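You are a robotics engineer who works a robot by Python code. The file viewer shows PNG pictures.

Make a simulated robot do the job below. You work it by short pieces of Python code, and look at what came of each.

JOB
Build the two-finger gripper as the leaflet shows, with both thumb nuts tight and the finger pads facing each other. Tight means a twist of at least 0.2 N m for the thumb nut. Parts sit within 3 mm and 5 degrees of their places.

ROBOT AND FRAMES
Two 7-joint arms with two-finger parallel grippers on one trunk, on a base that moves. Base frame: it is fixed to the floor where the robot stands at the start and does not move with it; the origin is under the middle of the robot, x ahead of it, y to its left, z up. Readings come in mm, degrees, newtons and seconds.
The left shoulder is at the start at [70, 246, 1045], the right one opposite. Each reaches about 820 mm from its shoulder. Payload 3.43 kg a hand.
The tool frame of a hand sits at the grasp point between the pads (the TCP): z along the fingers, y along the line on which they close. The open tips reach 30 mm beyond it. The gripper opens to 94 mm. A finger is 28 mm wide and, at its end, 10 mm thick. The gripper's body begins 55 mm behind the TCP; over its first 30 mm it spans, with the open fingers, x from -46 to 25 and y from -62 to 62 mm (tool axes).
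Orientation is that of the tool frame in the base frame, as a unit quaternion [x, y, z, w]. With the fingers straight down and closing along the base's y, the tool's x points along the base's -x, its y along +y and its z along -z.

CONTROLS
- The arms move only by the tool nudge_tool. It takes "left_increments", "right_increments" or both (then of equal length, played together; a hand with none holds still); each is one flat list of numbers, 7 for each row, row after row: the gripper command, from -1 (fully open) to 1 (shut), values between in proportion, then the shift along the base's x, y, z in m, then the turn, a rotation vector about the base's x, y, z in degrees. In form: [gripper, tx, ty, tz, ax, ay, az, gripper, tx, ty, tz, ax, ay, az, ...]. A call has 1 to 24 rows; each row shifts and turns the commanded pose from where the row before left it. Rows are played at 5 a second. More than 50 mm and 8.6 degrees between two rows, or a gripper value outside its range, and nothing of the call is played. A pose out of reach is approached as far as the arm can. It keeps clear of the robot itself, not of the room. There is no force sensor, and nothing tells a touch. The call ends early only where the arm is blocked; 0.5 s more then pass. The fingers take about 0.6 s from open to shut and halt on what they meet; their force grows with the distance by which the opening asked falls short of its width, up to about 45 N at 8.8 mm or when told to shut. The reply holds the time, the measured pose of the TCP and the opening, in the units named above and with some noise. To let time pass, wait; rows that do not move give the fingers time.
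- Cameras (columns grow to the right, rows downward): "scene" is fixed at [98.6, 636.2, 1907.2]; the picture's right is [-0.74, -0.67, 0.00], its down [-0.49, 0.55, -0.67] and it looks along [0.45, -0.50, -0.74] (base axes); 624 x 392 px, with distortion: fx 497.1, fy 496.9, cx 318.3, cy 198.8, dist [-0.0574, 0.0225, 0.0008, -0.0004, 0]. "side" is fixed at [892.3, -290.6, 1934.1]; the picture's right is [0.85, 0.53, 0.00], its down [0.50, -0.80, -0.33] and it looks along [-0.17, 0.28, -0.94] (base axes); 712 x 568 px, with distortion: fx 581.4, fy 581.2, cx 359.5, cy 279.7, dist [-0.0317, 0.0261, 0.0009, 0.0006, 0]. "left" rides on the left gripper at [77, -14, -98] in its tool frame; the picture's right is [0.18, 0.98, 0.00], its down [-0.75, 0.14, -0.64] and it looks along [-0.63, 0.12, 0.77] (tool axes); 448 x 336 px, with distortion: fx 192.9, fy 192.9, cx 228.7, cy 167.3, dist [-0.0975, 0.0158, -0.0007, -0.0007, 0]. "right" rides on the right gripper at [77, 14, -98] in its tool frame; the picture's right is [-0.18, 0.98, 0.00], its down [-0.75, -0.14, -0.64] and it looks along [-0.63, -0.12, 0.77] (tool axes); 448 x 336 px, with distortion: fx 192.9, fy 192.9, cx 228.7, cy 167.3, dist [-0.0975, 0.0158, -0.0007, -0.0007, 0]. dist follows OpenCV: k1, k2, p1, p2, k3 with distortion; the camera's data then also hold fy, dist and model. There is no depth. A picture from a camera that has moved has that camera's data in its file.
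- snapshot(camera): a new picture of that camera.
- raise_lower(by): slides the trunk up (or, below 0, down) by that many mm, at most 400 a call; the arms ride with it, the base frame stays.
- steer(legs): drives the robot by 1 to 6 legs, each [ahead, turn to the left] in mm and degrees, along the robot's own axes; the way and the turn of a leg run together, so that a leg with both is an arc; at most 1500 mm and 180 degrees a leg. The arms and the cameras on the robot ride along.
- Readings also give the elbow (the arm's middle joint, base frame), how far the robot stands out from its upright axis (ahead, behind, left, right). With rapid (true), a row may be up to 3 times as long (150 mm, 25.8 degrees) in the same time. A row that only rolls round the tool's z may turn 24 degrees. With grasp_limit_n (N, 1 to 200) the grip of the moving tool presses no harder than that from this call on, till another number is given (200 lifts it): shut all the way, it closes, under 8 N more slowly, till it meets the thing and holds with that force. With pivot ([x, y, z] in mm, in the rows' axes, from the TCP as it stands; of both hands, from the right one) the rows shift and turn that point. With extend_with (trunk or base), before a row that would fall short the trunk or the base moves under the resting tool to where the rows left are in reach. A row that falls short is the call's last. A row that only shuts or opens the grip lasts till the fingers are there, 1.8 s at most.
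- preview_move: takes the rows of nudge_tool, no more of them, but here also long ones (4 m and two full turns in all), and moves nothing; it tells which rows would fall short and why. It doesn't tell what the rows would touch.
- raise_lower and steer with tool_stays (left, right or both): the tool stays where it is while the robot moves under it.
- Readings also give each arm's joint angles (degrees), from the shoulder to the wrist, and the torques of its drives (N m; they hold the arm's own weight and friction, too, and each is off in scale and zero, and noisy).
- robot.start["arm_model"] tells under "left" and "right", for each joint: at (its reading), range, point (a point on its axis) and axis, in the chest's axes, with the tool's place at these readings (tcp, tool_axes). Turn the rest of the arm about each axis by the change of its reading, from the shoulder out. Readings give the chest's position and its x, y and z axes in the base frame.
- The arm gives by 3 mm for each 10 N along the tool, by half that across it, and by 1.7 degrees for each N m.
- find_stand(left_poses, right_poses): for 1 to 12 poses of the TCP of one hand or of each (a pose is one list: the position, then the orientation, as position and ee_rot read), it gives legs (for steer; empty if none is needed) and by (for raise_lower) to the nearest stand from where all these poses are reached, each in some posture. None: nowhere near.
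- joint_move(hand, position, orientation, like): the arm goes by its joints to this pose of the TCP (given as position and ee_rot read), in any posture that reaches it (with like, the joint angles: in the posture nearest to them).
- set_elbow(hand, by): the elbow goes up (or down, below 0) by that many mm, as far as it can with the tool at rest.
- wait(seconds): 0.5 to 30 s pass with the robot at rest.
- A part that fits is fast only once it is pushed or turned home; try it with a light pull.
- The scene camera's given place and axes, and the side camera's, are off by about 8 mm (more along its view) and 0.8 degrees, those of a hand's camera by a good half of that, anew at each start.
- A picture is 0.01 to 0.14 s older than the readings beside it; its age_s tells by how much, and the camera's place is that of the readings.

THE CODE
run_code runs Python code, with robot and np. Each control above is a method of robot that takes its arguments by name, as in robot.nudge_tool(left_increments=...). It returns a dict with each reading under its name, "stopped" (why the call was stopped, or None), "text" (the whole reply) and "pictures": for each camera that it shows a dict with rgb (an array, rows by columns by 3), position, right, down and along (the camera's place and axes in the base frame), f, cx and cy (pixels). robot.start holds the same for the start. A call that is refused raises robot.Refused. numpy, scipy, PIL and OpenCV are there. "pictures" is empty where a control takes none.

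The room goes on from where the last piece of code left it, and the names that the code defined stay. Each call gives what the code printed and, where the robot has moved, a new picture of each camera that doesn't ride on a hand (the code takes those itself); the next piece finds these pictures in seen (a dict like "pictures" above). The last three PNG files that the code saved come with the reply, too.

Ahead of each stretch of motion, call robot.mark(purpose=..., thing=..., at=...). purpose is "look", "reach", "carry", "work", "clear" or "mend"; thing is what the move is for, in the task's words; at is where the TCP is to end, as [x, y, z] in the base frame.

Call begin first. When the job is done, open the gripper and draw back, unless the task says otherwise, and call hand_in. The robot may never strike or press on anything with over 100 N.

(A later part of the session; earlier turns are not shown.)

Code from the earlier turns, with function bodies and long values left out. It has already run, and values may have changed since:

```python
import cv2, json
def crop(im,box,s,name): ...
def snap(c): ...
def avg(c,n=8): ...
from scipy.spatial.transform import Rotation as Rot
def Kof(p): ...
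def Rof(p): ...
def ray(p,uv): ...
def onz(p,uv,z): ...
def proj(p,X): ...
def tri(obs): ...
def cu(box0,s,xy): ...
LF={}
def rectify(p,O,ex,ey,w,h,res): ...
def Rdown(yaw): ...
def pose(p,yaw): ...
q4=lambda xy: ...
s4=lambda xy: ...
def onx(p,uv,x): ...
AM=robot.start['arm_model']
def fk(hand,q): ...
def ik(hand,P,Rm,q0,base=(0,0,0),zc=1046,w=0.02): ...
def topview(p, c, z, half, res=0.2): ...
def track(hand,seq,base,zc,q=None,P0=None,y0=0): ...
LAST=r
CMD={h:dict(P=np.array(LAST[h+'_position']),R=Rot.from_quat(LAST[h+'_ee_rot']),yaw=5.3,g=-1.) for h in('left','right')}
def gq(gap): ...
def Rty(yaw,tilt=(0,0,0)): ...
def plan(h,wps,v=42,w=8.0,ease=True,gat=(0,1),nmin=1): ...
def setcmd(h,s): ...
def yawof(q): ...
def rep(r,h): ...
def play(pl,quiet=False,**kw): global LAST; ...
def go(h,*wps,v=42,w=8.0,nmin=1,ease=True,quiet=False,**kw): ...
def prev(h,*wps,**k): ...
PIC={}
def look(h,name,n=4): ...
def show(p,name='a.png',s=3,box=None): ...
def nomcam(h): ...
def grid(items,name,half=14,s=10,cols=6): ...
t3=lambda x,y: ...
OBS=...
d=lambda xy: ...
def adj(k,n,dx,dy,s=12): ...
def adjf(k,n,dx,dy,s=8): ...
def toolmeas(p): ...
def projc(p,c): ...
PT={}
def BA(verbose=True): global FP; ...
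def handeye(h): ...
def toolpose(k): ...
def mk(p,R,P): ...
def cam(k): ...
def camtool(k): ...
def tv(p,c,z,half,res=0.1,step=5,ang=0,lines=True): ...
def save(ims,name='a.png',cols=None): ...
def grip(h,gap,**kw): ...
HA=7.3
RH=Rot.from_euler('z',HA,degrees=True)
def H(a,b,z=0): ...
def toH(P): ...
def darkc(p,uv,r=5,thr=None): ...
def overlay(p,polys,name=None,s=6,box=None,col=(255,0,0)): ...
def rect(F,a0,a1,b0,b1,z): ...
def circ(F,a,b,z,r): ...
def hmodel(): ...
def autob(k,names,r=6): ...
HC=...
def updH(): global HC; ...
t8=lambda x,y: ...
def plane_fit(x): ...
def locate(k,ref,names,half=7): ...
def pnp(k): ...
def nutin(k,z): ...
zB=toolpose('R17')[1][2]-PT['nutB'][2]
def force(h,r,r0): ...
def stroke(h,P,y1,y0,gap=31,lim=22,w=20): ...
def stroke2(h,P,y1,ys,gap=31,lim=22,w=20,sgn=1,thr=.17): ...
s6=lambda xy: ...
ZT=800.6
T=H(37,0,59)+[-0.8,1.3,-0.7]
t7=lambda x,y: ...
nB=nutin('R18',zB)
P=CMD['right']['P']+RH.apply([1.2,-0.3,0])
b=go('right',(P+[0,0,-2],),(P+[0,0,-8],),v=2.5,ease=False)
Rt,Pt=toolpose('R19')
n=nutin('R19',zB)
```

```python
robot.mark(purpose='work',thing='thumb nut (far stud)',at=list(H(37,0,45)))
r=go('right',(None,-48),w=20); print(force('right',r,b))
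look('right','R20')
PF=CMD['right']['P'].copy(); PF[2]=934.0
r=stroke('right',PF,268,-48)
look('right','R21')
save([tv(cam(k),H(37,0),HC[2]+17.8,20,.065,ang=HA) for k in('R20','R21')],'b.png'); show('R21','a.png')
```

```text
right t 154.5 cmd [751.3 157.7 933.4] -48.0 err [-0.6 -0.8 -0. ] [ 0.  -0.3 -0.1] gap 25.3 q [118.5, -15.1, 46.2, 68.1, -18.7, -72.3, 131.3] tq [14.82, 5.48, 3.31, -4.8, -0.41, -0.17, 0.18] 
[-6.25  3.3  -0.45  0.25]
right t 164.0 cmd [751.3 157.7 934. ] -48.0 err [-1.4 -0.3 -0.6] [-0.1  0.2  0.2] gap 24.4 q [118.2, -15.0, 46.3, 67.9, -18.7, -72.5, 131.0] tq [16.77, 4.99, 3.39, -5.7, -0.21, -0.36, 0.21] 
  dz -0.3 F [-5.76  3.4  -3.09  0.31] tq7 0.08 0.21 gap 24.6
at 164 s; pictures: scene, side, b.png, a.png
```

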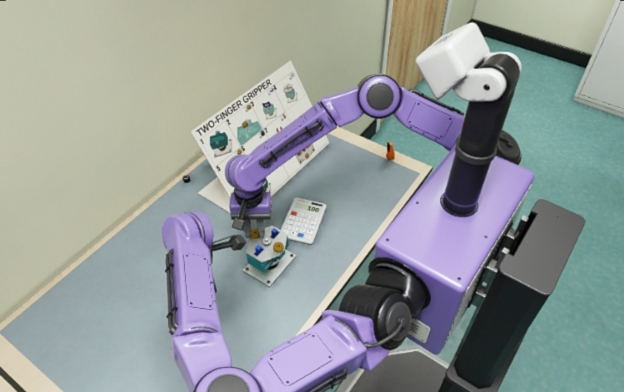

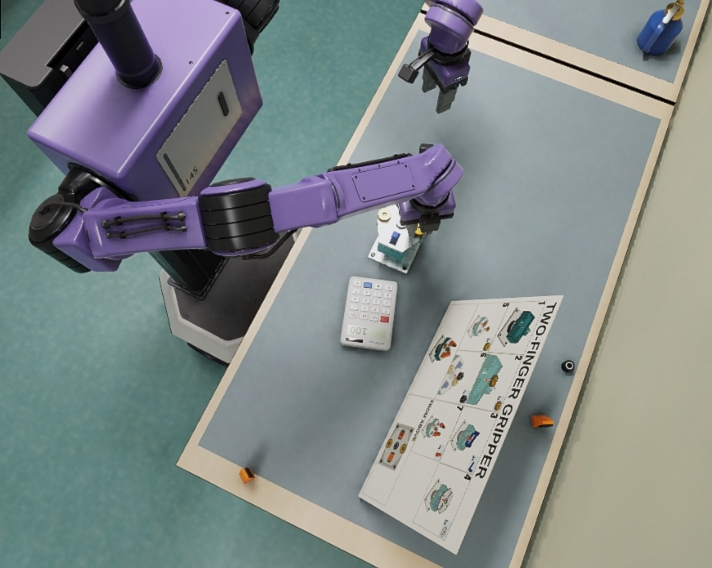

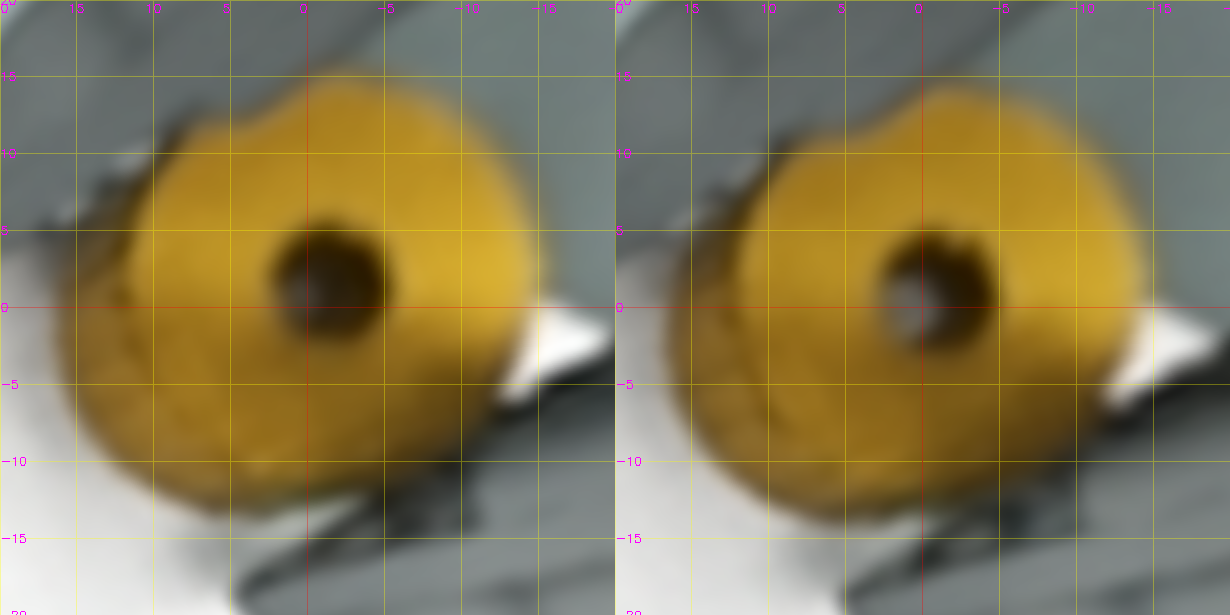

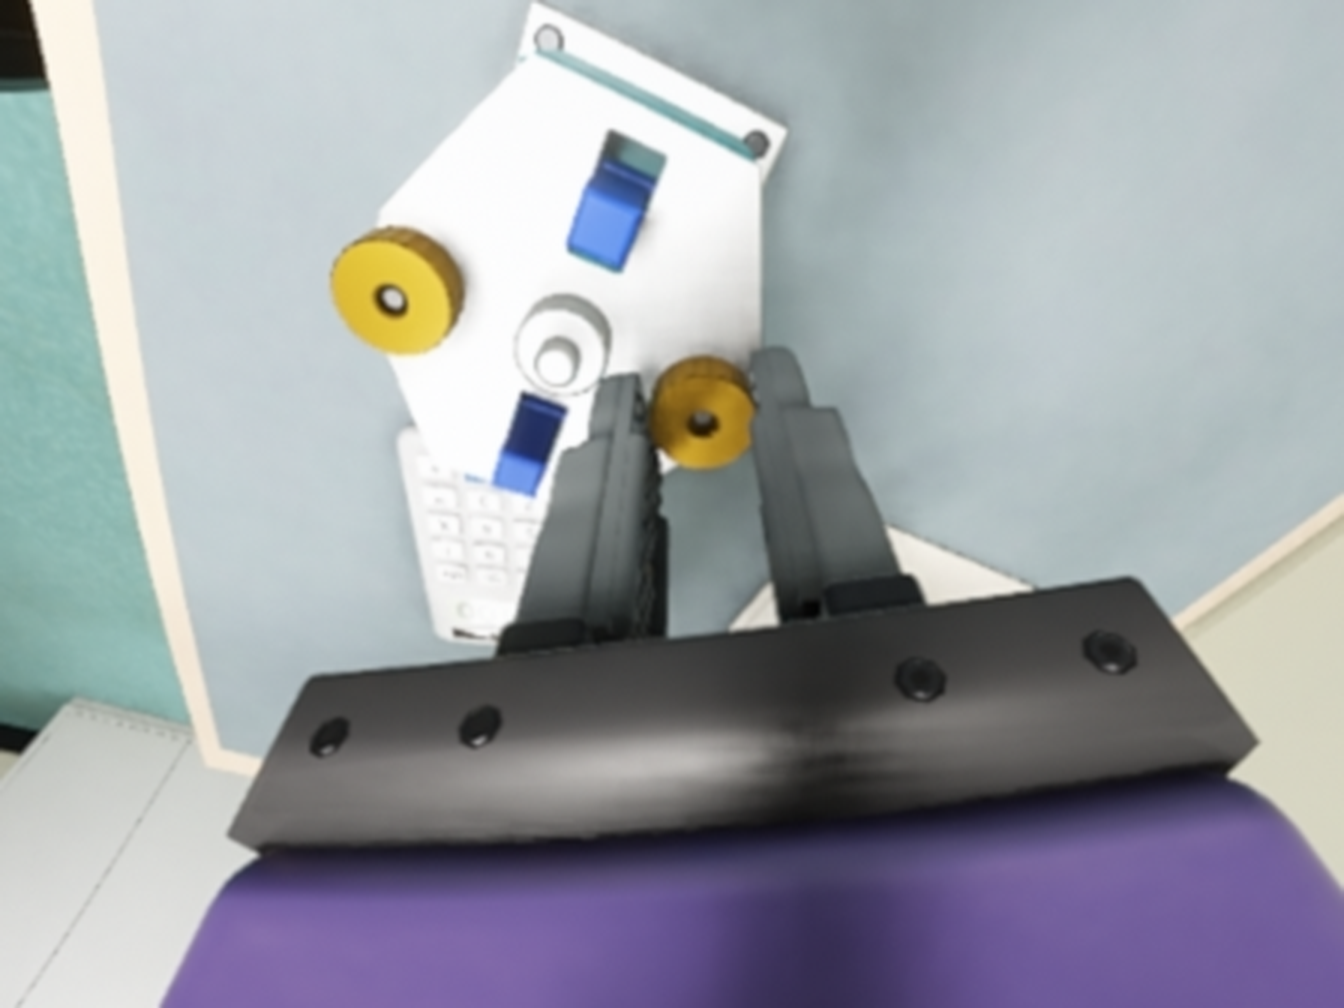

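```python
tight=stroke2('right',PF,268,[-48]); look('right','R22')
if not tight:
    tight=stroke2('right',PF+[0,0,-.2],268,[110,-48]); look('right','R23')
print(tight)
save([tv(cam(k),H(37,0),HC[2]+17.8,20,.065,ang=HA) for k in('R21','R22','R23') if k in PIC],'b.png')
```

```text
start tq7 0.1 gap 25.3
right t 173.6 cmd [751.3 157.7 934. ] -48.0 err [ 0.4 -1.2 -0.1] [ 0.  -0.3 -0.1] gap 24.7 q [119.4, -15.5, 45.5, 68.4, -17.3, -71.9, 130.5] tq [17.17, 6.1, 3.37, -5.33, -0.32, -0.14, 0.21] 
   twist 0.08 F [-5.12  2.73 -3.11  0.33]
start tq7 0.2 gap 25.4
right t 181.2 cmd [751.3 157.7 933.8] 110.0 err [ 0.6 -3.5 -0.7] [-0.1 -0.2 -0. ] gap 24.5 q [99.1, -3.5, 74.2, 68.3, -47.2, -93.9, -7.5] tq [17.87, 0.25, 7.98, -2.12, 0.04, 0.43, 0.23] 
   twist 0.1 F [-1.46 -0.94 -0.85  0.11]
right t 183.6 cmd [751.3 157.7 933.8] -48.0 err [-2.2  0.1  0.3] [0.  0.4 0.1] gap 24.3 q [119.0, -15.5, 45.6, 67.7, -16.7, -72.8, 130.3] tq [16.29, 5.17, 2.27, -5.08, -0.51, -0.22, 0.19] 
   twist 0.06 F [-6.62  3.8  -0.51  0.19]
False
at 184 s; pictures: scene, side, b.png
```

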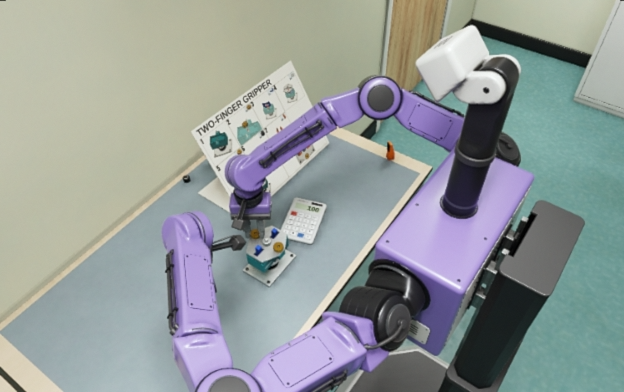

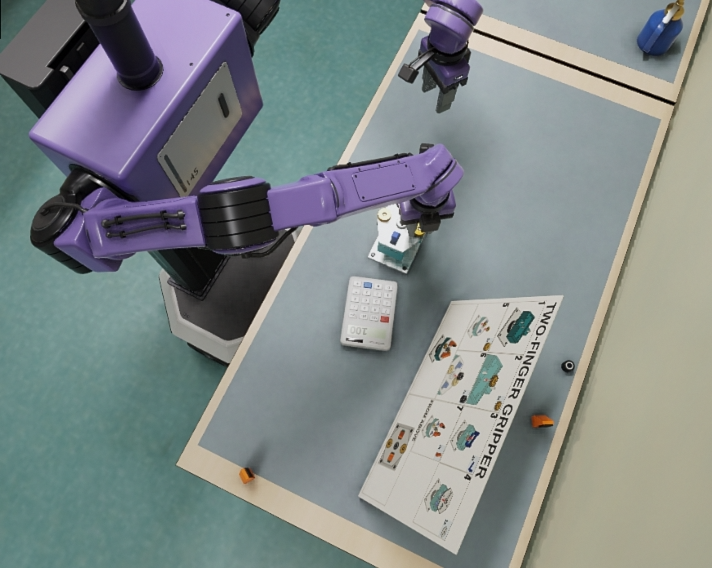

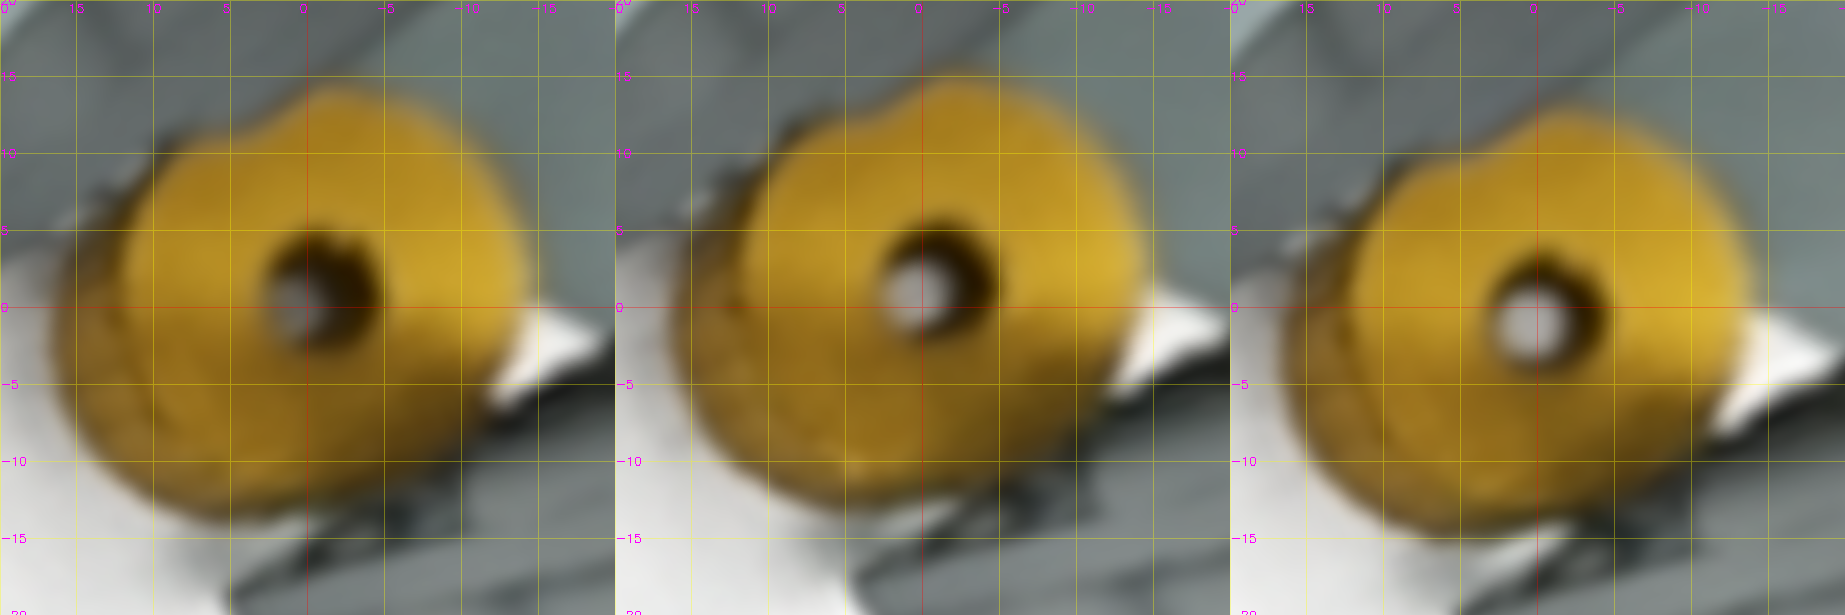

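```python
tight=stroke2('right',PF+[0,0,-.4],268,[110,-48],lim=32); look('right','R24'); print(tight)
save([tv(cam(k),H(37,0),HC[2]+17.8,20,.065,ang=HA) for k in('R23','R24')]+[tv(cam('R24'),H(-37,0),HC[2]+17.8,20,.065,ang=HA)],'b.png')
```

```text
start tq7 0.17 gap 25.1
right t 190.8 cmd [751.3 157.7 933.6] 110.0 err [-0.8 -1.7 -0.5] [0.1 0.1 0.1] gap 24.4 q [98.5, -3.6, 74.5, 68.0, -47.6, -94.0, -7.6] tq [16.67, 0.88, 6.47, -1.97, -0.17, -0.03, 0.22] 
   twist 0.09 F [-0.12  0.4   1.85  0.13]
right t 193.2 cmd [751.3 157.7 933.6] -48.0 err [-0.7 -1.3  0.3] [0.2 0.1 0.6] gap 24.9 q [119.2, -15.1, 46.2, 68.0, -17.3, -73.0, 130.2] tq [17.11, 5.21, 3.26, -5.42, -0.16, -0.05, 0.37] 
   twist 0.24 F [-4.27  1.53 -2.74  0.42]
True
at 193 s; pictures: scene, side, b.png
```

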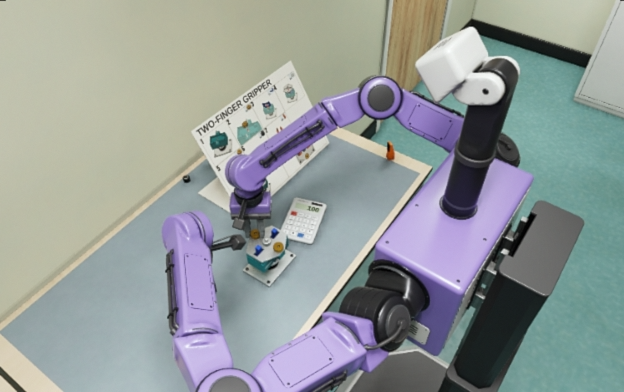

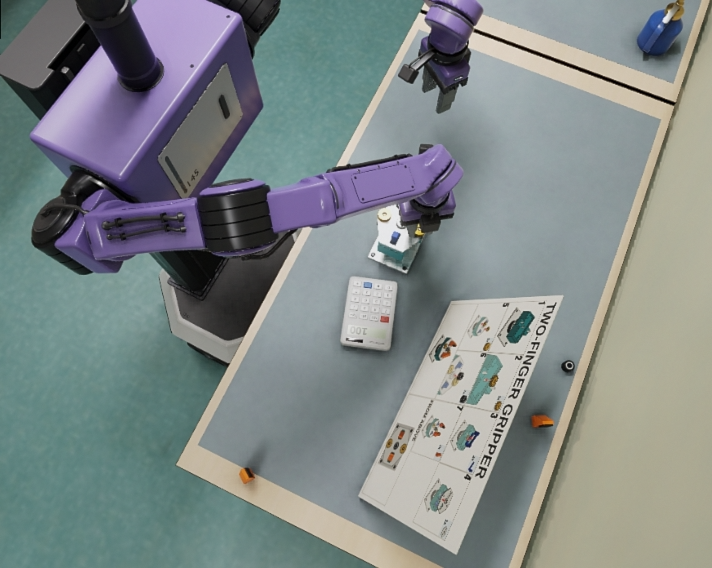

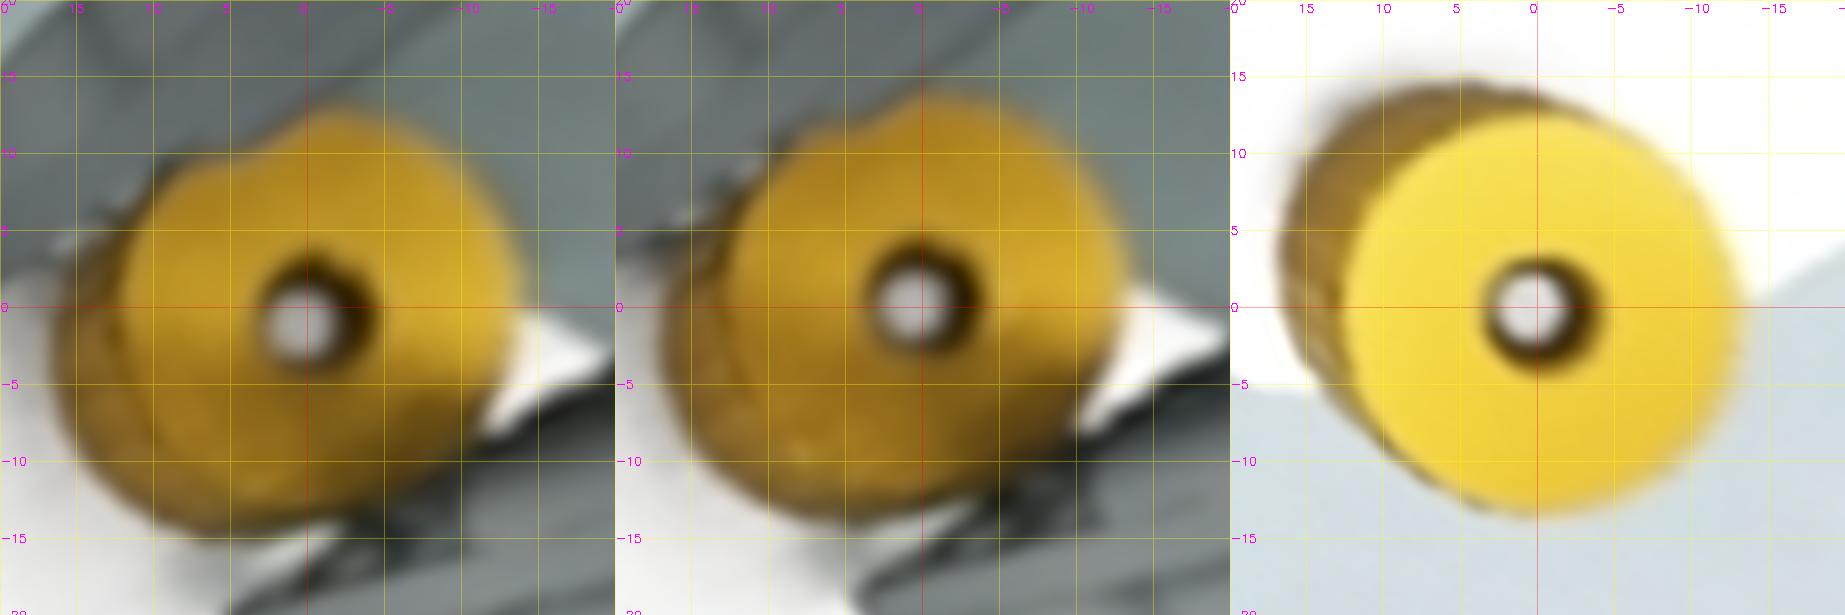

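```python
go('right',(None,None,31),quiet=True)
go('right',(None,45),w=22,quiet=True)
go('right',(PF+[0,0,-5.0],),quiet=True)
b=go('right',(None,None,0),grasp_limit_n=45)
for y in(25,5):
    r=go('right',(None,y),w=6); print('  twist',round(r['right_joint torques'][6]-.13,2))
look('right','R25'); show('R25','a.png',6,(150,60,320,200))
```

```text
right t 196.8 cmd [751.3 157.7 929. ] 45.0 err [-0.9  0.8 -0.7] [-0.2  0.2  0. ] gap 24.5 q [107.1, -7.4, 62.3, 67.7, -37.2, -83.9, 50.4] tq [17.27, 3.21, 6.36, -3.73, -0.18, -0.16, 0.14] 
right t 198.3 cmd [751.3 157.7 929. ] 25.0 err [-0.9  0.8 -0.7] [-0.   0.1  1. ] gap 24.5 q [109.0, -8.5, 59.2, 67.7, -34.3, -81.4, 67.2] tq [17.93, 4.08, 4.87, -4.65, -0.27, -0.06, 0.53] 
  twist 0.4
right t 199.8 cmd [751.3 157.7 929. ] 5.0 err [ 1.  -0.9 -0.3] [ 0.1 -0.2  0.3] gap 24.5 q [112.1, -10.3, 55.3, 67.8, -30.0, -78.5, 85.2] tq [16.69, 4.15, 5.04, -3.69, 0.21, -0.1, 0.33] 
  twist 0.2
at 200 s; pictures: scene, side, a.png
```

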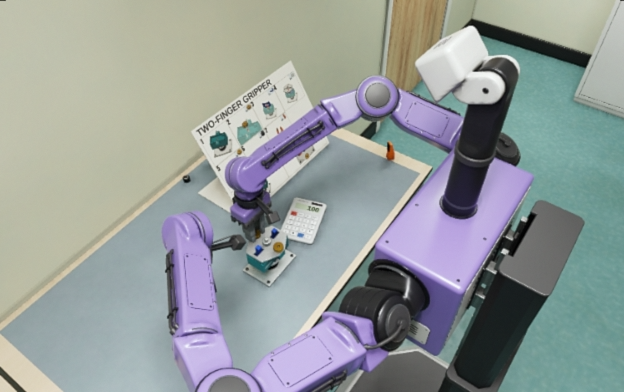

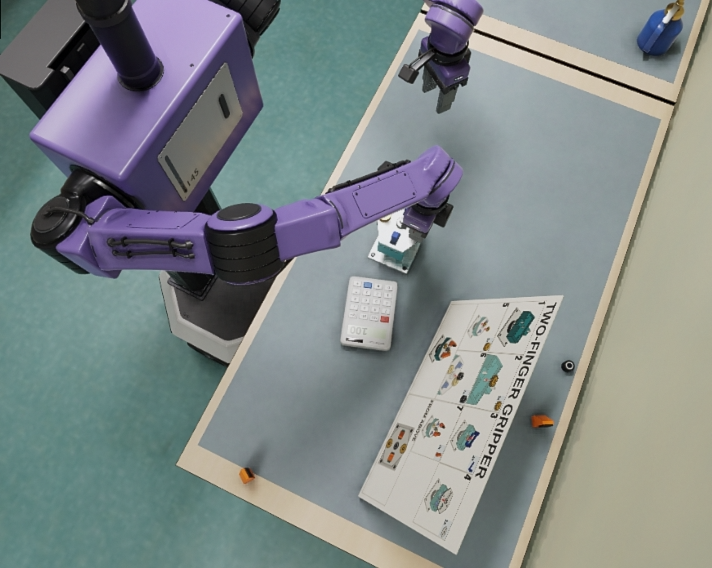

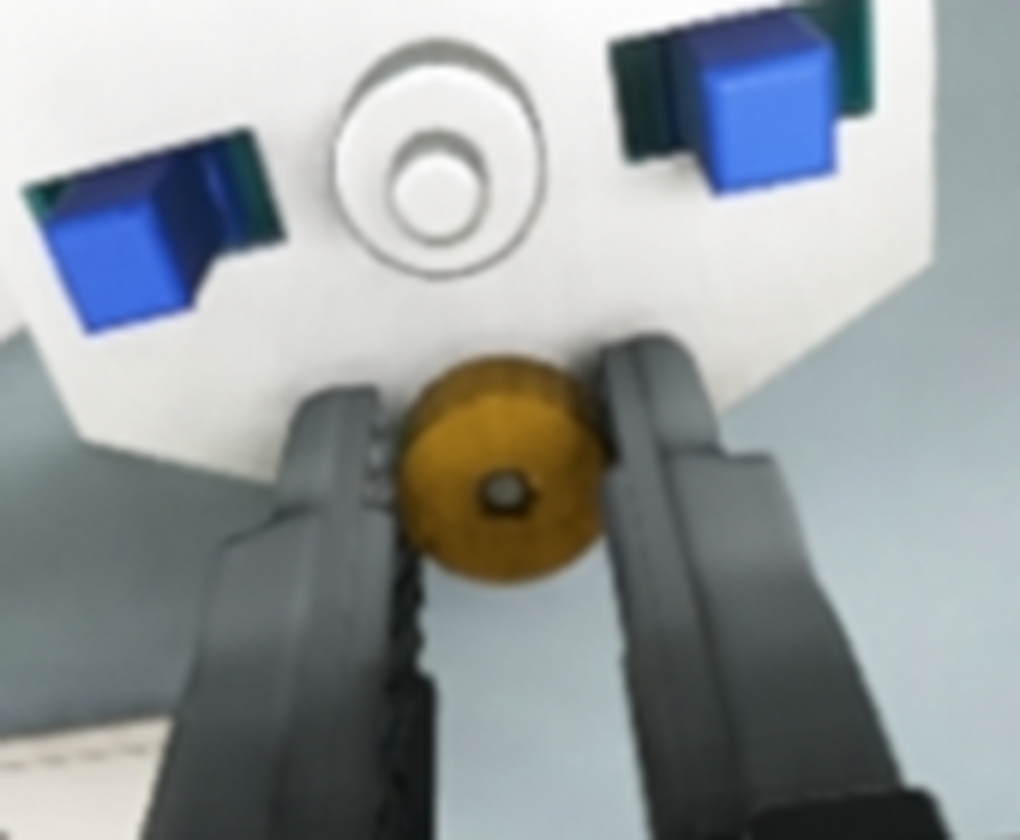

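```python
r=go('right',(None,2),w=1.5); print('  twist',round(r['right_joint torques'][6]-.13,2))
```

```text
right t 200.6 cmd [751.3 157.7 929. ] 2.0 err [ 1.4 -0.7 -0.7] [ 0.  -0.1  0.4] gap 24.3 q [112.7, -10.5, 54.6, 68.1, -29.3, -77.8, 87.7] tq [17.76, 3.74, 5.2, -4.36, 0.08, -0.21, 0.26] 
  twist 0.13
at 201 s; pictures: scene, side
```

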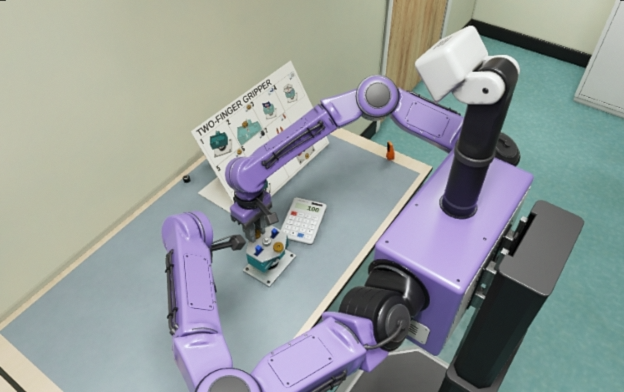

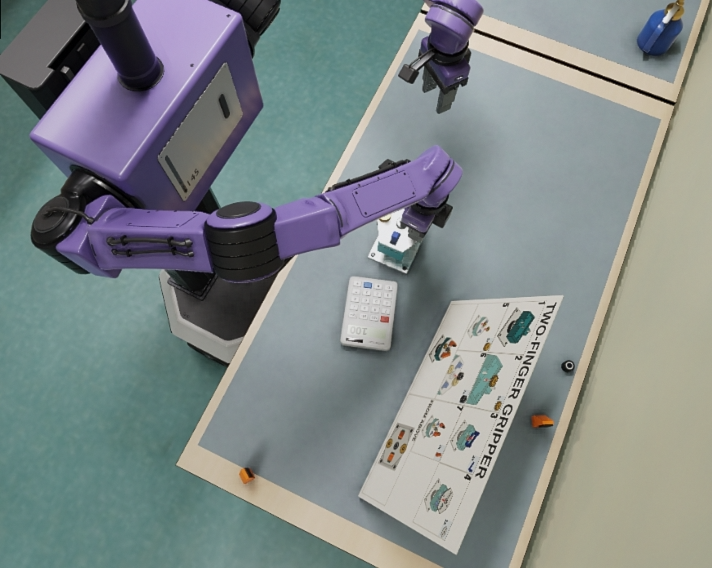

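```python
ims=[]
for i in range(7):
    r=go('right',(None,CMD['right']['yaw']-3.5),w=1.75); t=r['right_joint torques'][6]-.13; print('  twist',round(t,2))
    look('right','Rt%d'%i,6); ims.append(cv2.resize(PIC['Rt%d'%i]['rgb'][112:162,208:260],None,fx=9,fy=9,interpolation=cv2.INTER_CUBIC))
    if t>.35: break
save([np.clip(i.astype(float)*1.8,0,255).astype(np.uint8) for i in ims],'a.png',4)
```

```text
right t 201.4 cmd [751.3 157.7 929. ] -1.5 err [-0.9 -0.7  0.4] [ 0.1 -0.   0.6] gap 24.6 q [113.1, -10.9, 53.9, 67.8, -28.3, -77.5, 90.3] tq [18.37, 4.29, 5.14, -5.4, -0.15, -0.15, 0.28] 
  twist 0.15
right t 202.2 cmd [751.3 157.7 929. ] -5.0 err [-0.4 -0.8  0.4] [-0.  -0.1  0.8] gap 24.2 q [112.4, -10.8, 54.3, 67.5, -29.0, -77.7, 93.9] tq [17.15, 3.14, 5.35, -4.49, 0.24, 0.24, 0.45] 
  twist 0.32
right t 203.0 cmd [751.3 157.7 929. ] -8.5 err [-0.9 -0.8  0.4] [0.  0.  0.9] gap 24.2 q [113.1, -11.1, 53.5, 68.0, -28.2, -76.9, 96.7] tq [17.52, 3.91, 5.5, -4.67, 0.54, -0.04, 0.54] 
  twist 0.41
at 203 s; pictures: scene, side, a.png
```

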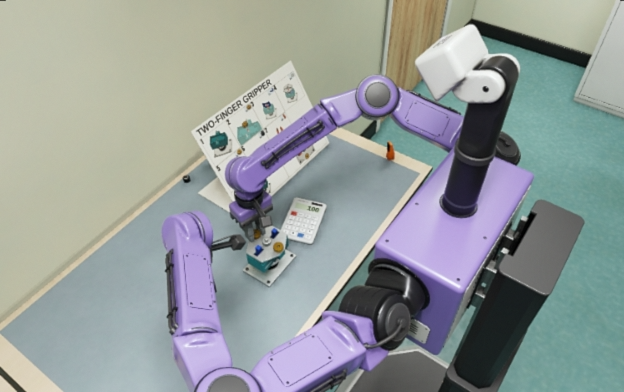

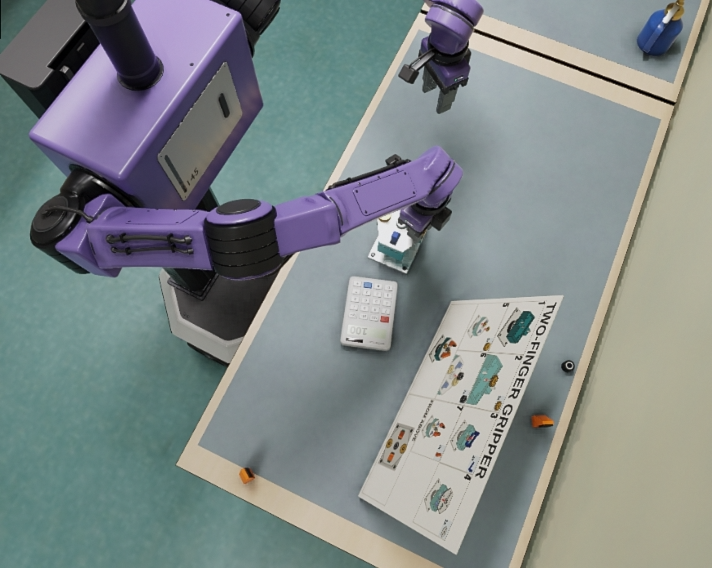

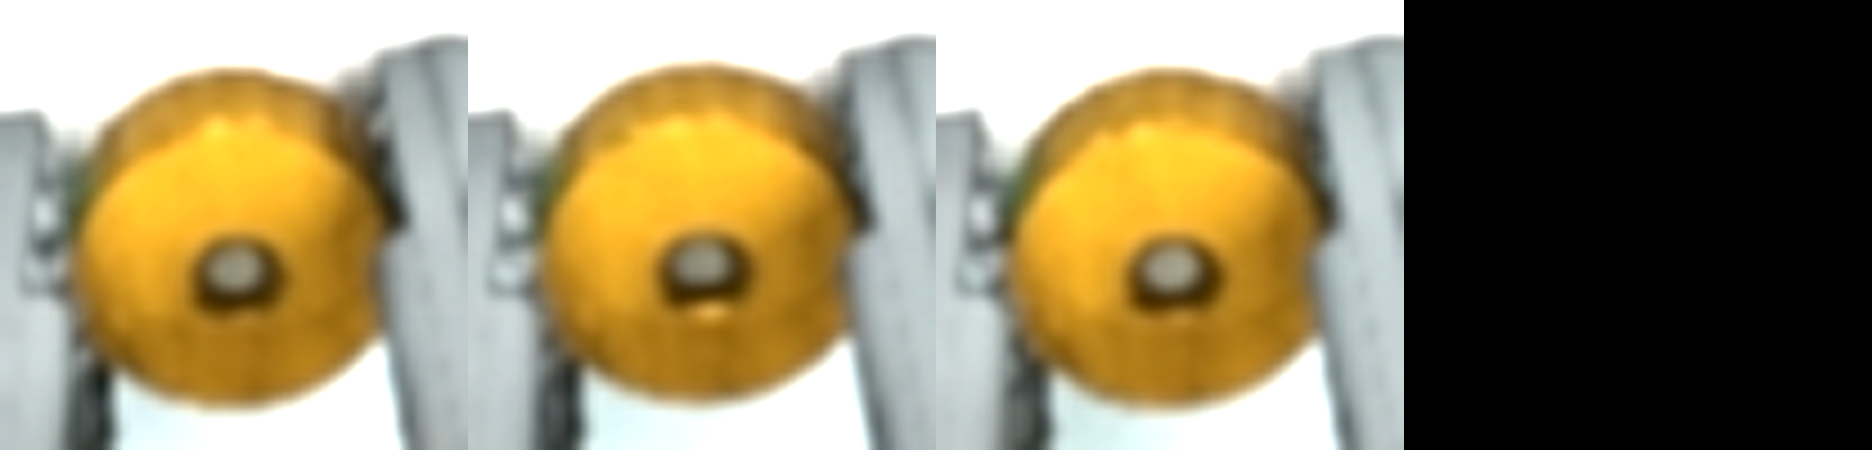

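```python
robot.mark(purpose='clear',thing='thumb nut (far stud)',at=[751,158,975])
go('right',(None,None,33),quiet=True)
go('right',(CMD['right']['P']+[0,0,45],),v=25,quiet=True)
look('right','R26')
def armw(h,q,base,zc):
    Rb=Rot.from_euler('z',base[2],degrees=True).as_matrix(); o=np.array([base[0],base[1],zc])
    P,R,pts=fk(h,q); m=AM[h]; Rr=np.eye(3); ax=[]
    for i in range(7):
        a=np.array(m['axis'][i]);a/=np.linalg.norm(a); ax.append(Rb@Rr@a); Rr=Rr@Rot.from_rotvec(a*np.radians(q[i]-m['at'][i])).as_matrix()
    return Rb@P+o,Rb@R,pts@Rb.T+o,np.array(ax)
def spheres(h,q,base,zc):
    P,R,pts,ax=armw(h,q,base,zc); S=[]
    for t in np.linspace(0,1,5): S.append((*(pts[1]*(1-t)+pts[3]*t),62))
    for t in np.linspace(0,1,10): S.append((*(pts[3]*(1-t)+pts[5]*t),45))
    S.append((*pts[5],55))
    for z in(-150,-125): S.append((*(P+R@[0,0,z]),42))
    for x,y,z,r in[(0,42,-100,27),(0,-42,-100,27),(0,0,-100,30),(0,48,-70,20),(0,-48,-70,20),(-28,12,-75,22),(-28,-12,-75,22),(-28,0,-105,24),(84,14*(1 if h=='right' else -1),-106,26),(55,8*(1 if h=='right' else -1),-125,15)]: S.append((*(P+R@[x,y,z]),r))
    return np.array(S)
def drawS(c,S):
    im=c['rgb'].copy(); im=cv2.resize(im,None,fx=2,fy=2,interpolation=cv2.INTER_CUBIC)
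    for s in S:
        uv=proj(c,s[:3])[0]*2+.5; d=(s[:3]-c['position'])@c['along']; cv2.circle(im,(int(uv[0]),int(uv[1])),int(2*s[3]*c['f']/d),(255,255,0),1)
    return im
def live(n):
    p=avg(n,3); p['hand']=n; return cam(p)
bs=LAST['robot x, y, heading']; zc0=LAST['chest position'][2]; print(bs,zc0)
S=np.vstack([spheres(h,LAST[h+'_joint angles'],bs,zc0) for h in CMD])
save([drawS(live('side'),S)[:760,:1100]],'a.png'); save([drawS(live('scene'),S)],'b.png')
```

```text
[262.7, 13.1, 5.2] 1145.5
at 205 s; pictures: scene, side, a.png, b.png
```

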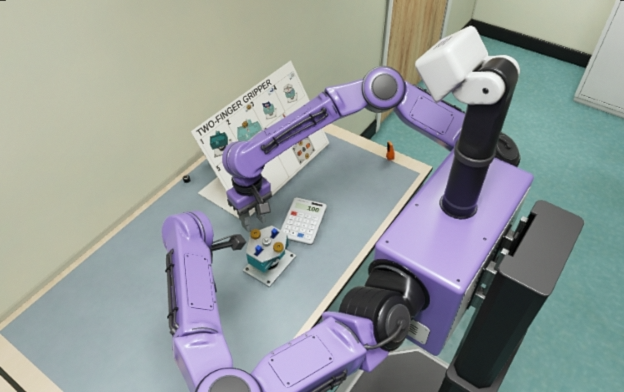

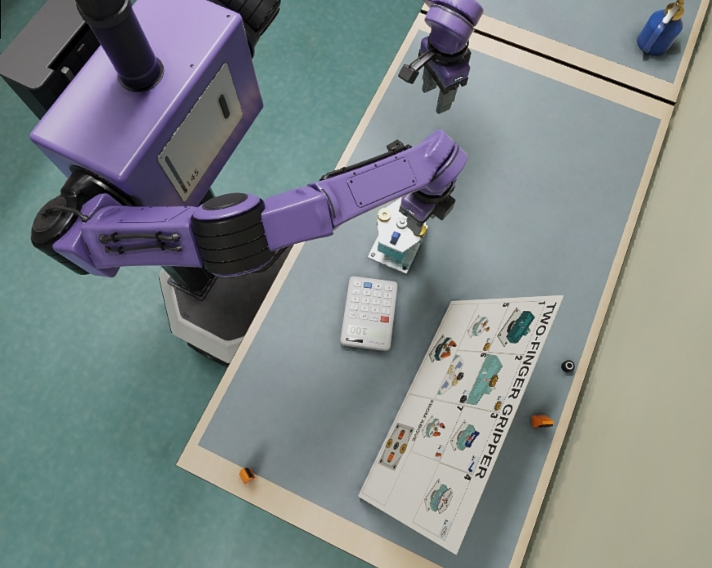

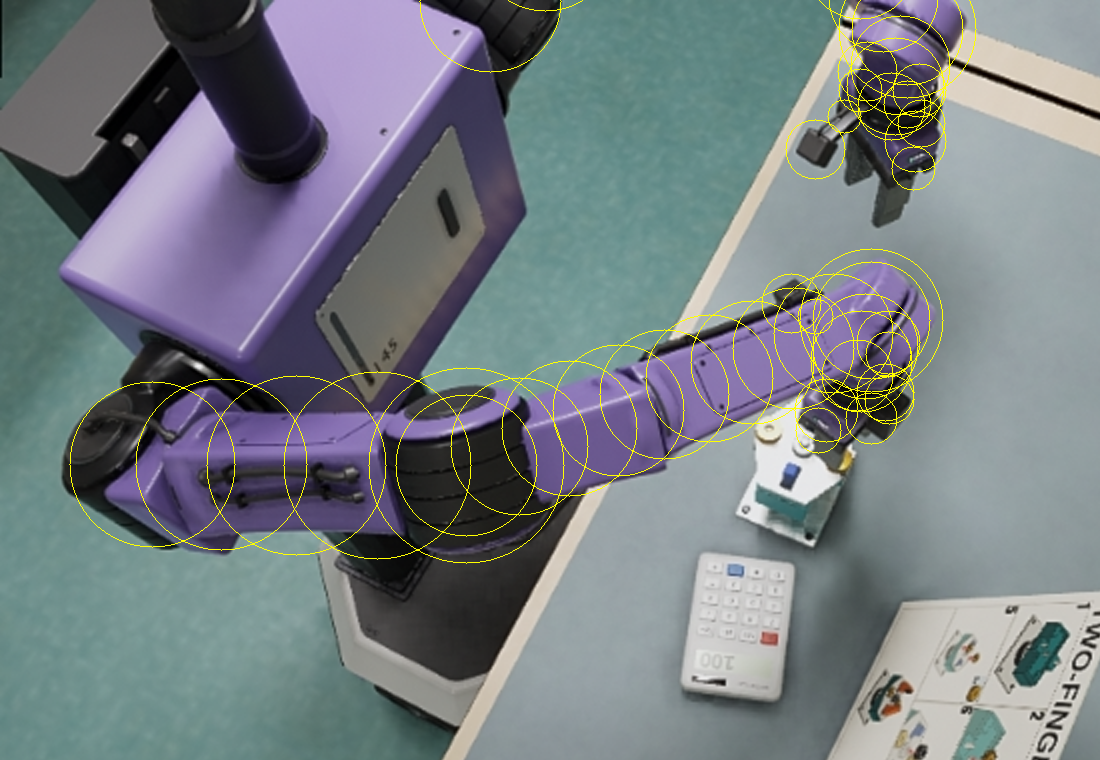

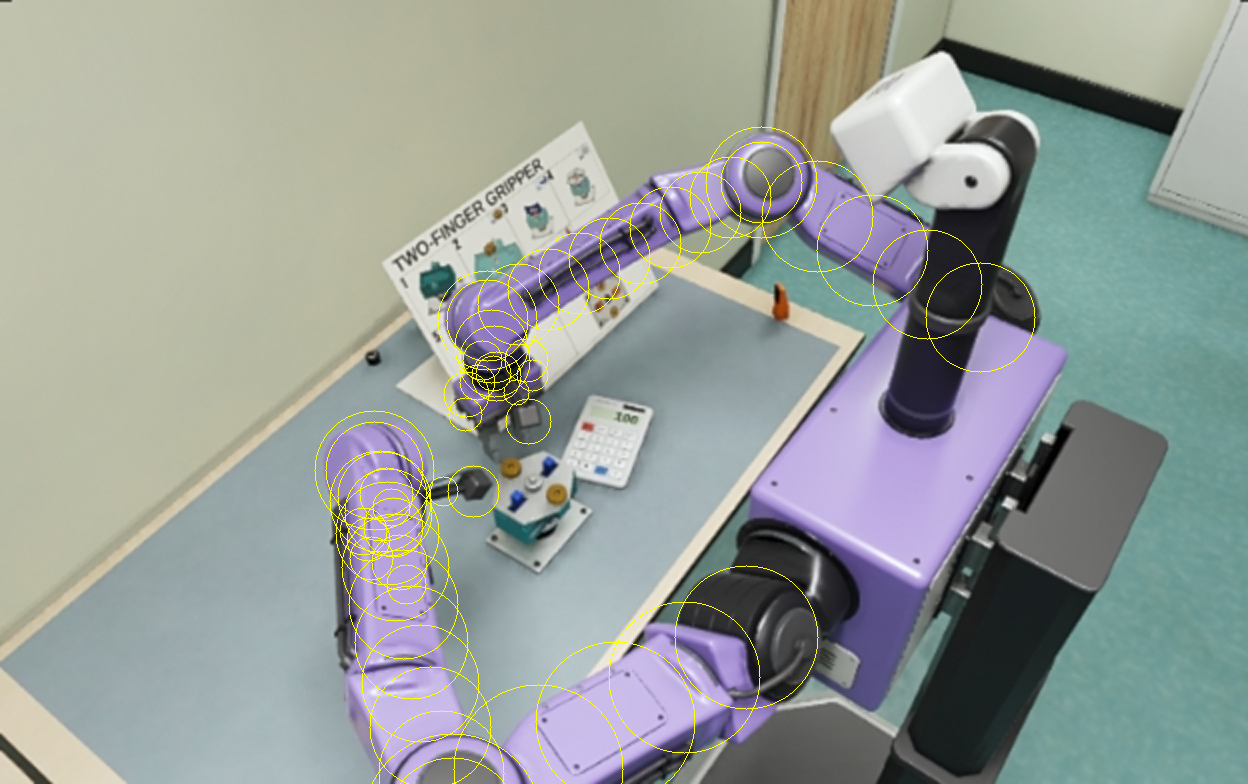

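```python
uT=np.array([np.cos(np.radians(7.4)),np.sin(np.radians(7.4)),0]); UW=1181.
def clear(S):
    e1=LF['TL']-LF['BL'];l1=np.linalg.norm(e1);e1=e1/l1;e2=LF['BR']-LF['BL'];e2=e2-e1*(e2@e1);l2=np.linalg.norm(e2);e2/=l2
    d=S[:,:3]-LF['BL'];a=np.clip(d@e1,0,l1);b=np.clip(d@e2,0,l2)
    dl=np.linalg.norm(d-a[:,None]*e1-b[:,None]*e2,axis=1)-S[:,3]-4
    dw=UW-S[:,:3]@uT-S[:,3]; dt=S[:,2]-S[:,3]-ZT
    return dl.min().round(),int(dl.argmin()),dw.min().round(),dt.min().round()
def tl(lam,th): return np.array([-np.sin(np.radians(lam)),np.cos(np.radians(lam)),0])*th
def tcp_for(X,pt,yaw,tilt): return np.array(X)-Rty(yaw,tilt).apply(pt)
KN=np.array([1133,102,808.]); F2=np.array([1132.6,-24.6,ZT+40])
qL=np.array(LAST['left_joint angles'])
for base,zc in[((420,27,5.2),1145),((450,30,5.2),1145),((450,30,5.2),1085),((430,20,0),1145),((420,15,-5),1145)]:
    print(base,zc)
    for nm,X,pt,lam,th in[('knob',KN,(-8,0,24),135,35),('knob',KN,(-8,0,24),150,45),('F2',F2,(0,0,15),120,45),('F2',F2,(0,0,15),120,60),('F2',F2,(0,0,15),120,70),
        ('placeK',H(0,0,22),(-8,0,24),97,35),('placeK',H(0,0,22),(-8,0,24),7,35),('placeF',H(0,32.7,45),(0,0,15),97.3,60)]:
        t=tl(lam,th);P=tcp_for(X,pt,lam,t); q0=np.array([90,20,70,70,70,90,-30. if lam>50 else -130])
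        q,e,pts=ik('left',P,Rty(lam,t).as_matrix(),q0,base,zc)
        print('  ',nm,lam,th,q.round(0),round(e,1),'elbow',pts[3].round(),'wrist',pts[5].round(),clear(spheres('left',q,base,zc)))
```

```text
(420, 27, 5.2) 1145
   knob 135 35 [ 74.   6.  91.  36.  82.  52. -40.] 0.0 elbow [ 747.  302. 1067.] wrist [1051.  184.  988.] (np.float64(40.0), 15, np.float64(7.0), np.float64(55.0))
   knob 150 45 [71. 15. 91. 56. 57. 37.  5.] 0.0 elbow [ 733.  350. 1051.] wrist [1007.  175.  965.] (np.float64(19.0), 15, np.float64(31.0), np.float64(41.0))
   F2 120 45 [ 73. -15.  98.  11.  99.  52. -71.] 11.2 elbow [ 737.  197. 1072.] wrist [1048.  103.  987.] (np.float64(-30.0), 12, np.float64(30.0), np.float64(64.0))
   F2 120 60 [ 68. -13. 114.  11. 107.  46. -91.] 2.0 elbow [ 734.  211. 1051.] wrist [1042.  129.  944.] (np.float64(-7.0), 12, np.float64(27.0), np.float64(39.0))
   F2 120 70 [  64.  -12.  123.   11.  116.   46. -107.] 3.2 elbow [ 730.  216. 1036.] wrist [1033.  142.  912.] (np.float64(7.0), 12, np.float64(30.0), np.float64(24.0))
   placeK 97 35 [ 76.  74.  90. 144.  75.  62. -40.] 11.4 elbow [ 547.  557. 1120.] wrist [ 713.  267. 1088.] (np.float64(186.0), 22, np.float64(372.0), np.float64(155.0))
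   placeK 7 35 [  95.   40.   76.  116.   89.  106. -141.] 0.0 elbow [ 691.  464. 1159.] wrist [ 830.  166. 1090.] (np.float64(130.0), 15, np.float64(282.0), np.float64(157.0))
   placeF 97.3 60 [ 93.  95.  62. 143. 118.  44. -86.] 0.0 elbow [ 442.  568. 1131.] wrist [ 688.  360. 1035.] (np.float64(228.0), 22, np.float64(384.0), np.float64(131.0))
(450, 30, 5.2) 1145
   knob 135 35 [ 74.  14.  89.  54.  76.  50. -27.] 0.0 elbow [ 769.  349. 1067.] wrist [1051.  184.  988.] (np.float64(40.0), 15, np.float64(7.0), np.float64(55.0))
   knob 150 45 [68. 21. 93. 68. 45. 41. 13.] 0.0 elbow [ 751.  379. 1041.] wrist [1007.  175.  965.] (np.float64(19.0), 15, np.float64(31.0), np.float64(41.0))
   F2 120 45 [ 71.  -3.  98.  36.  87.  48. -53.] 0.0 elbow [ 773.  261. 1055.] wrist [1060.  101.  986.] (np.float64(-18.0), 12, np.float64(20.0), np.float64(62.0))
   F2 120 60 [ 61.   2. 110.  43.  94.  38. -65.] 0.0 elbow [ 757.  288. 1013.] wrist [1044.  129.  943.] (np.float64(12.0), 12, np.float64(25.0), np.float64(39.0))
   F2 120 70 [ 53.   1. 122.  42. 101.  37. -84.] 0.0 elbow [741. 283. 985.] wrist [1036.  142.  911.] (np.float64(24.0), 12, np.float64(27.0), np.float64(22.0))
   placeK 97 35 [ 35.  68. 131. 144.  64.  78. -46.] 36.0 elbow [ 562.  549. 1050.] wrist [ 742.  267. 1082.] (np.float64(164.0), 22, np.float64(348.0), np.float64(149.0))
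   placeK 7 35 [  94.   42.   76.  122.   89.  103. -135.] 0.0 elbow [ 715.  475. 1155.] wrist [ 830.  166. 1090.] (np.float64(130.0), 15, np.float64(282.0), np.float64(157.0))
   placeF 97.3 60 [ 90.  98.  62. 144. 118.  45. -91.] 16.6 elbow [ 457.  569. 1131.] wrist [ 703.  367. 1026.] (np.float64(220.0), 22, np.float64(370.0), np.float64(123.0))
(450, 30, 5.2) 1085
   knob 135 35 [ 80.  17.  89.  60.  74.  55. -24.] 0.0 elbow [ 772.  365. 1037.] wrist [1051.  184.  988.] (np.float64(40.0), 15, np.float64(7.0), np.float64(55.0))
   knob 150 45 [74. 23. 93. 74. 47. 47. 13.] 0.0 elbow [ 756.  393. 1012.] wrist [1007.  175.  965.] (np.float64(19.0), 15, np.float64(31.0), np.float64(41.0))
   F2 120 45 [ 77.   1.  97.  45.  84.  52. -45.] 0.0 elbow [ 781.  284. 1021.] wrist [1060.  101.  986.] (np.float64(-11.0), 12, np.float64(20.0), np.float64(62.0))
   F2 120 60 [ 67.   7. 107.  53.  89.  39. -52.] 0.0 elbow [766. 314. 978.] wrist [1044.  129.  943.] (np.float64(18.0), 13, np.float64(25.0), np.float64(39.0))
   F2 120 70 [ 58.   7. 117.  54.  96.  35. -67.] 0.0 elbow [749. 314. 943.] wrist [1036.  142.  911.] (np.float64(33.0), 12, np.float64(27.0), np.float64(22.0))
   placeK 97 35 [ 34.  59. 147. 144.  63.  99. -48.] 41.8 elbow [589. 529. 963.] wrist [ 749.  264. 1092.] (np.float64(162.0), 22, np.float64(342.0), np.float64(100.0))
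   placeK 7 35 [  99.   43.   82.  123.   93.  111. -136.] 0.0 elbow [ 709.  478. 1119.] wrist [ 830.  166. 1090.] (np.float64(130.0), 15, np.float64(282.0), np.float64(157.0))
   placeF 97.3 60 [ 81.  98.  85. 144. 124.  54. -87.] 34.8 elbow [ 458.  570. 1084.] wrist [ 725.  374. 1025.] (np.float64(212.0), 22, np.float64(351.0), np.float64(122.0))
(430, 20, 0) 1145
   knob 135 35 [ 74.  22.  89.  56.  77.  49. -27.] 0.0 elbow [ 769.  347. 1070.] wrist [1051.  184.  988.] (np.float64(40.0), 15, np.float64(7.0), np.float64(55.0))
   knob 150 45 [68. 28. 94. 70. 47. 40. 13.] 0.0 elbow [ 751.  376. 1046.] wrist [1007.  175.  965.] (np.float64(19.0), 15, np.float64(31.0), np.float64(41.0))
   F2 120 45 [ 71.   6.  98.  41.  87.  47. -52.] 0.0 elbow [ 776.  267. 1054.] wrist [1060.  101.  986.] (np.float64(-17.0), 12, np.float64(20.0), np.float64(62.0))
   F2 120 60 [ 60.  10. 111.  47.  95.  37. -65.] 0.0 elbow [ 757.  290. 1012.] wrist [1044.  129.  943.] (np.float64(13.0), 12, np.float64(25.0), np.float64(39.0))
   F2 120 70 [ 53.   8. 124.  46. 102.  37. -83.] 0.0 elbow [740. 284. 982.] wrist [1036.  142.  911.] (np.float64(24.0), 12, np.float64(27.0), np.float64(22.0))
   placeK 97 35 [ 43.  81. 123. 144.  76.  66. -47.] 38.5 elbow [ 559.  548. 1105.] wrist [ 744.  270. 1081.] (np.float64(163.0), 22, np.float64(346.0), np.float64(148.0))
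   placeK 7 35 [  96.   50.   74.  124.   89.  104. -137.] 0.0 elbow [ 706.  471. 1158.] wrist [ 830.  166. 1090.] (np.float64(130.0), 15, np.float64(282.0), np.float64(157.0))
   placeF 97.3 60 [104. 110.  50. 144. 111.  54. -91.] 13.6 elbow [ 428.  546. 1108.] wrist [ 700.  367. 1028.] (np.float64(222.0), 22, np.float64(372.0), np.float64(125.0))
(420, 15, -5) 1145
   knob 135 35 [ 75.  31.  89.  62.  77.  48. -24.] 0.0 elbow [ 775.  355. 1074.] wrist [1051.  184.  988.] (np.float64(40.0), 15, np.float64(7.0), np.float64(55.0))
   knob 150 45 [67. 36. 95. 74. 46. 39. 15.] 0.0 elbow [ 755.  380. 1050.] wrist [1007.  175.  965.] (np.float64(19.0), 15, np.float64(31.0), np.float64(41.0))
   F2 120 45 [ 70.  16.  98.  49.  86.  46. -47.] 0.0 elbow [ 786.  282. 1053.] wrist [1060.  101.  986.] (np.float64(-13.0), 12, np.float64(20.0), np.float64(62.0))
   F2 120 60 [ 59.  19. 112.  54.  95.  35. -60.] 0.0 elbow [ 764.  302. 1010.] wrist [1044.  129.  943.] (np.float64(15.0), 13, np.float64(25.0), np.float64(39.0))
   F2 120 70 [ 50.  17. 126.  53. 101.  35. -79.] 0.0 elbow [744. 295. 976.] wrist [1036.  142.  911.] (np.float64(27.0), 12, np.float64(27.0), np.float64(22.0))
   placeK 97 35 [ 48.  91. 116. 144.  85.  60. -51.] 47.2 elbow [ 561.  541. 1140.] wrist [ 754.  273. 1077.] (np.float64(158.0), 22, np.float64(337.0), np.float64(145.0))
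   placeK 7 35 [  97.   59.   73.  127.   88.  104. -137.] 0.0 elbow [ 705.  471. 1157.] wrist [ 830.  166. 1090.] (np.float64(130.0), 15, np.float64(282.0), np.float64(157.0))
   placeF 97.3 60 [107. 122.  48. 144. 105.  62. -94.] 16.6 elbow [ 409.  521. 1087.] wrist [ 702.  369. 1026.] (np.float64(221.0), 22, np.float64(370.0), np.float64(123.0))
at 205 s; pictures: none, as the robot has not moved
```

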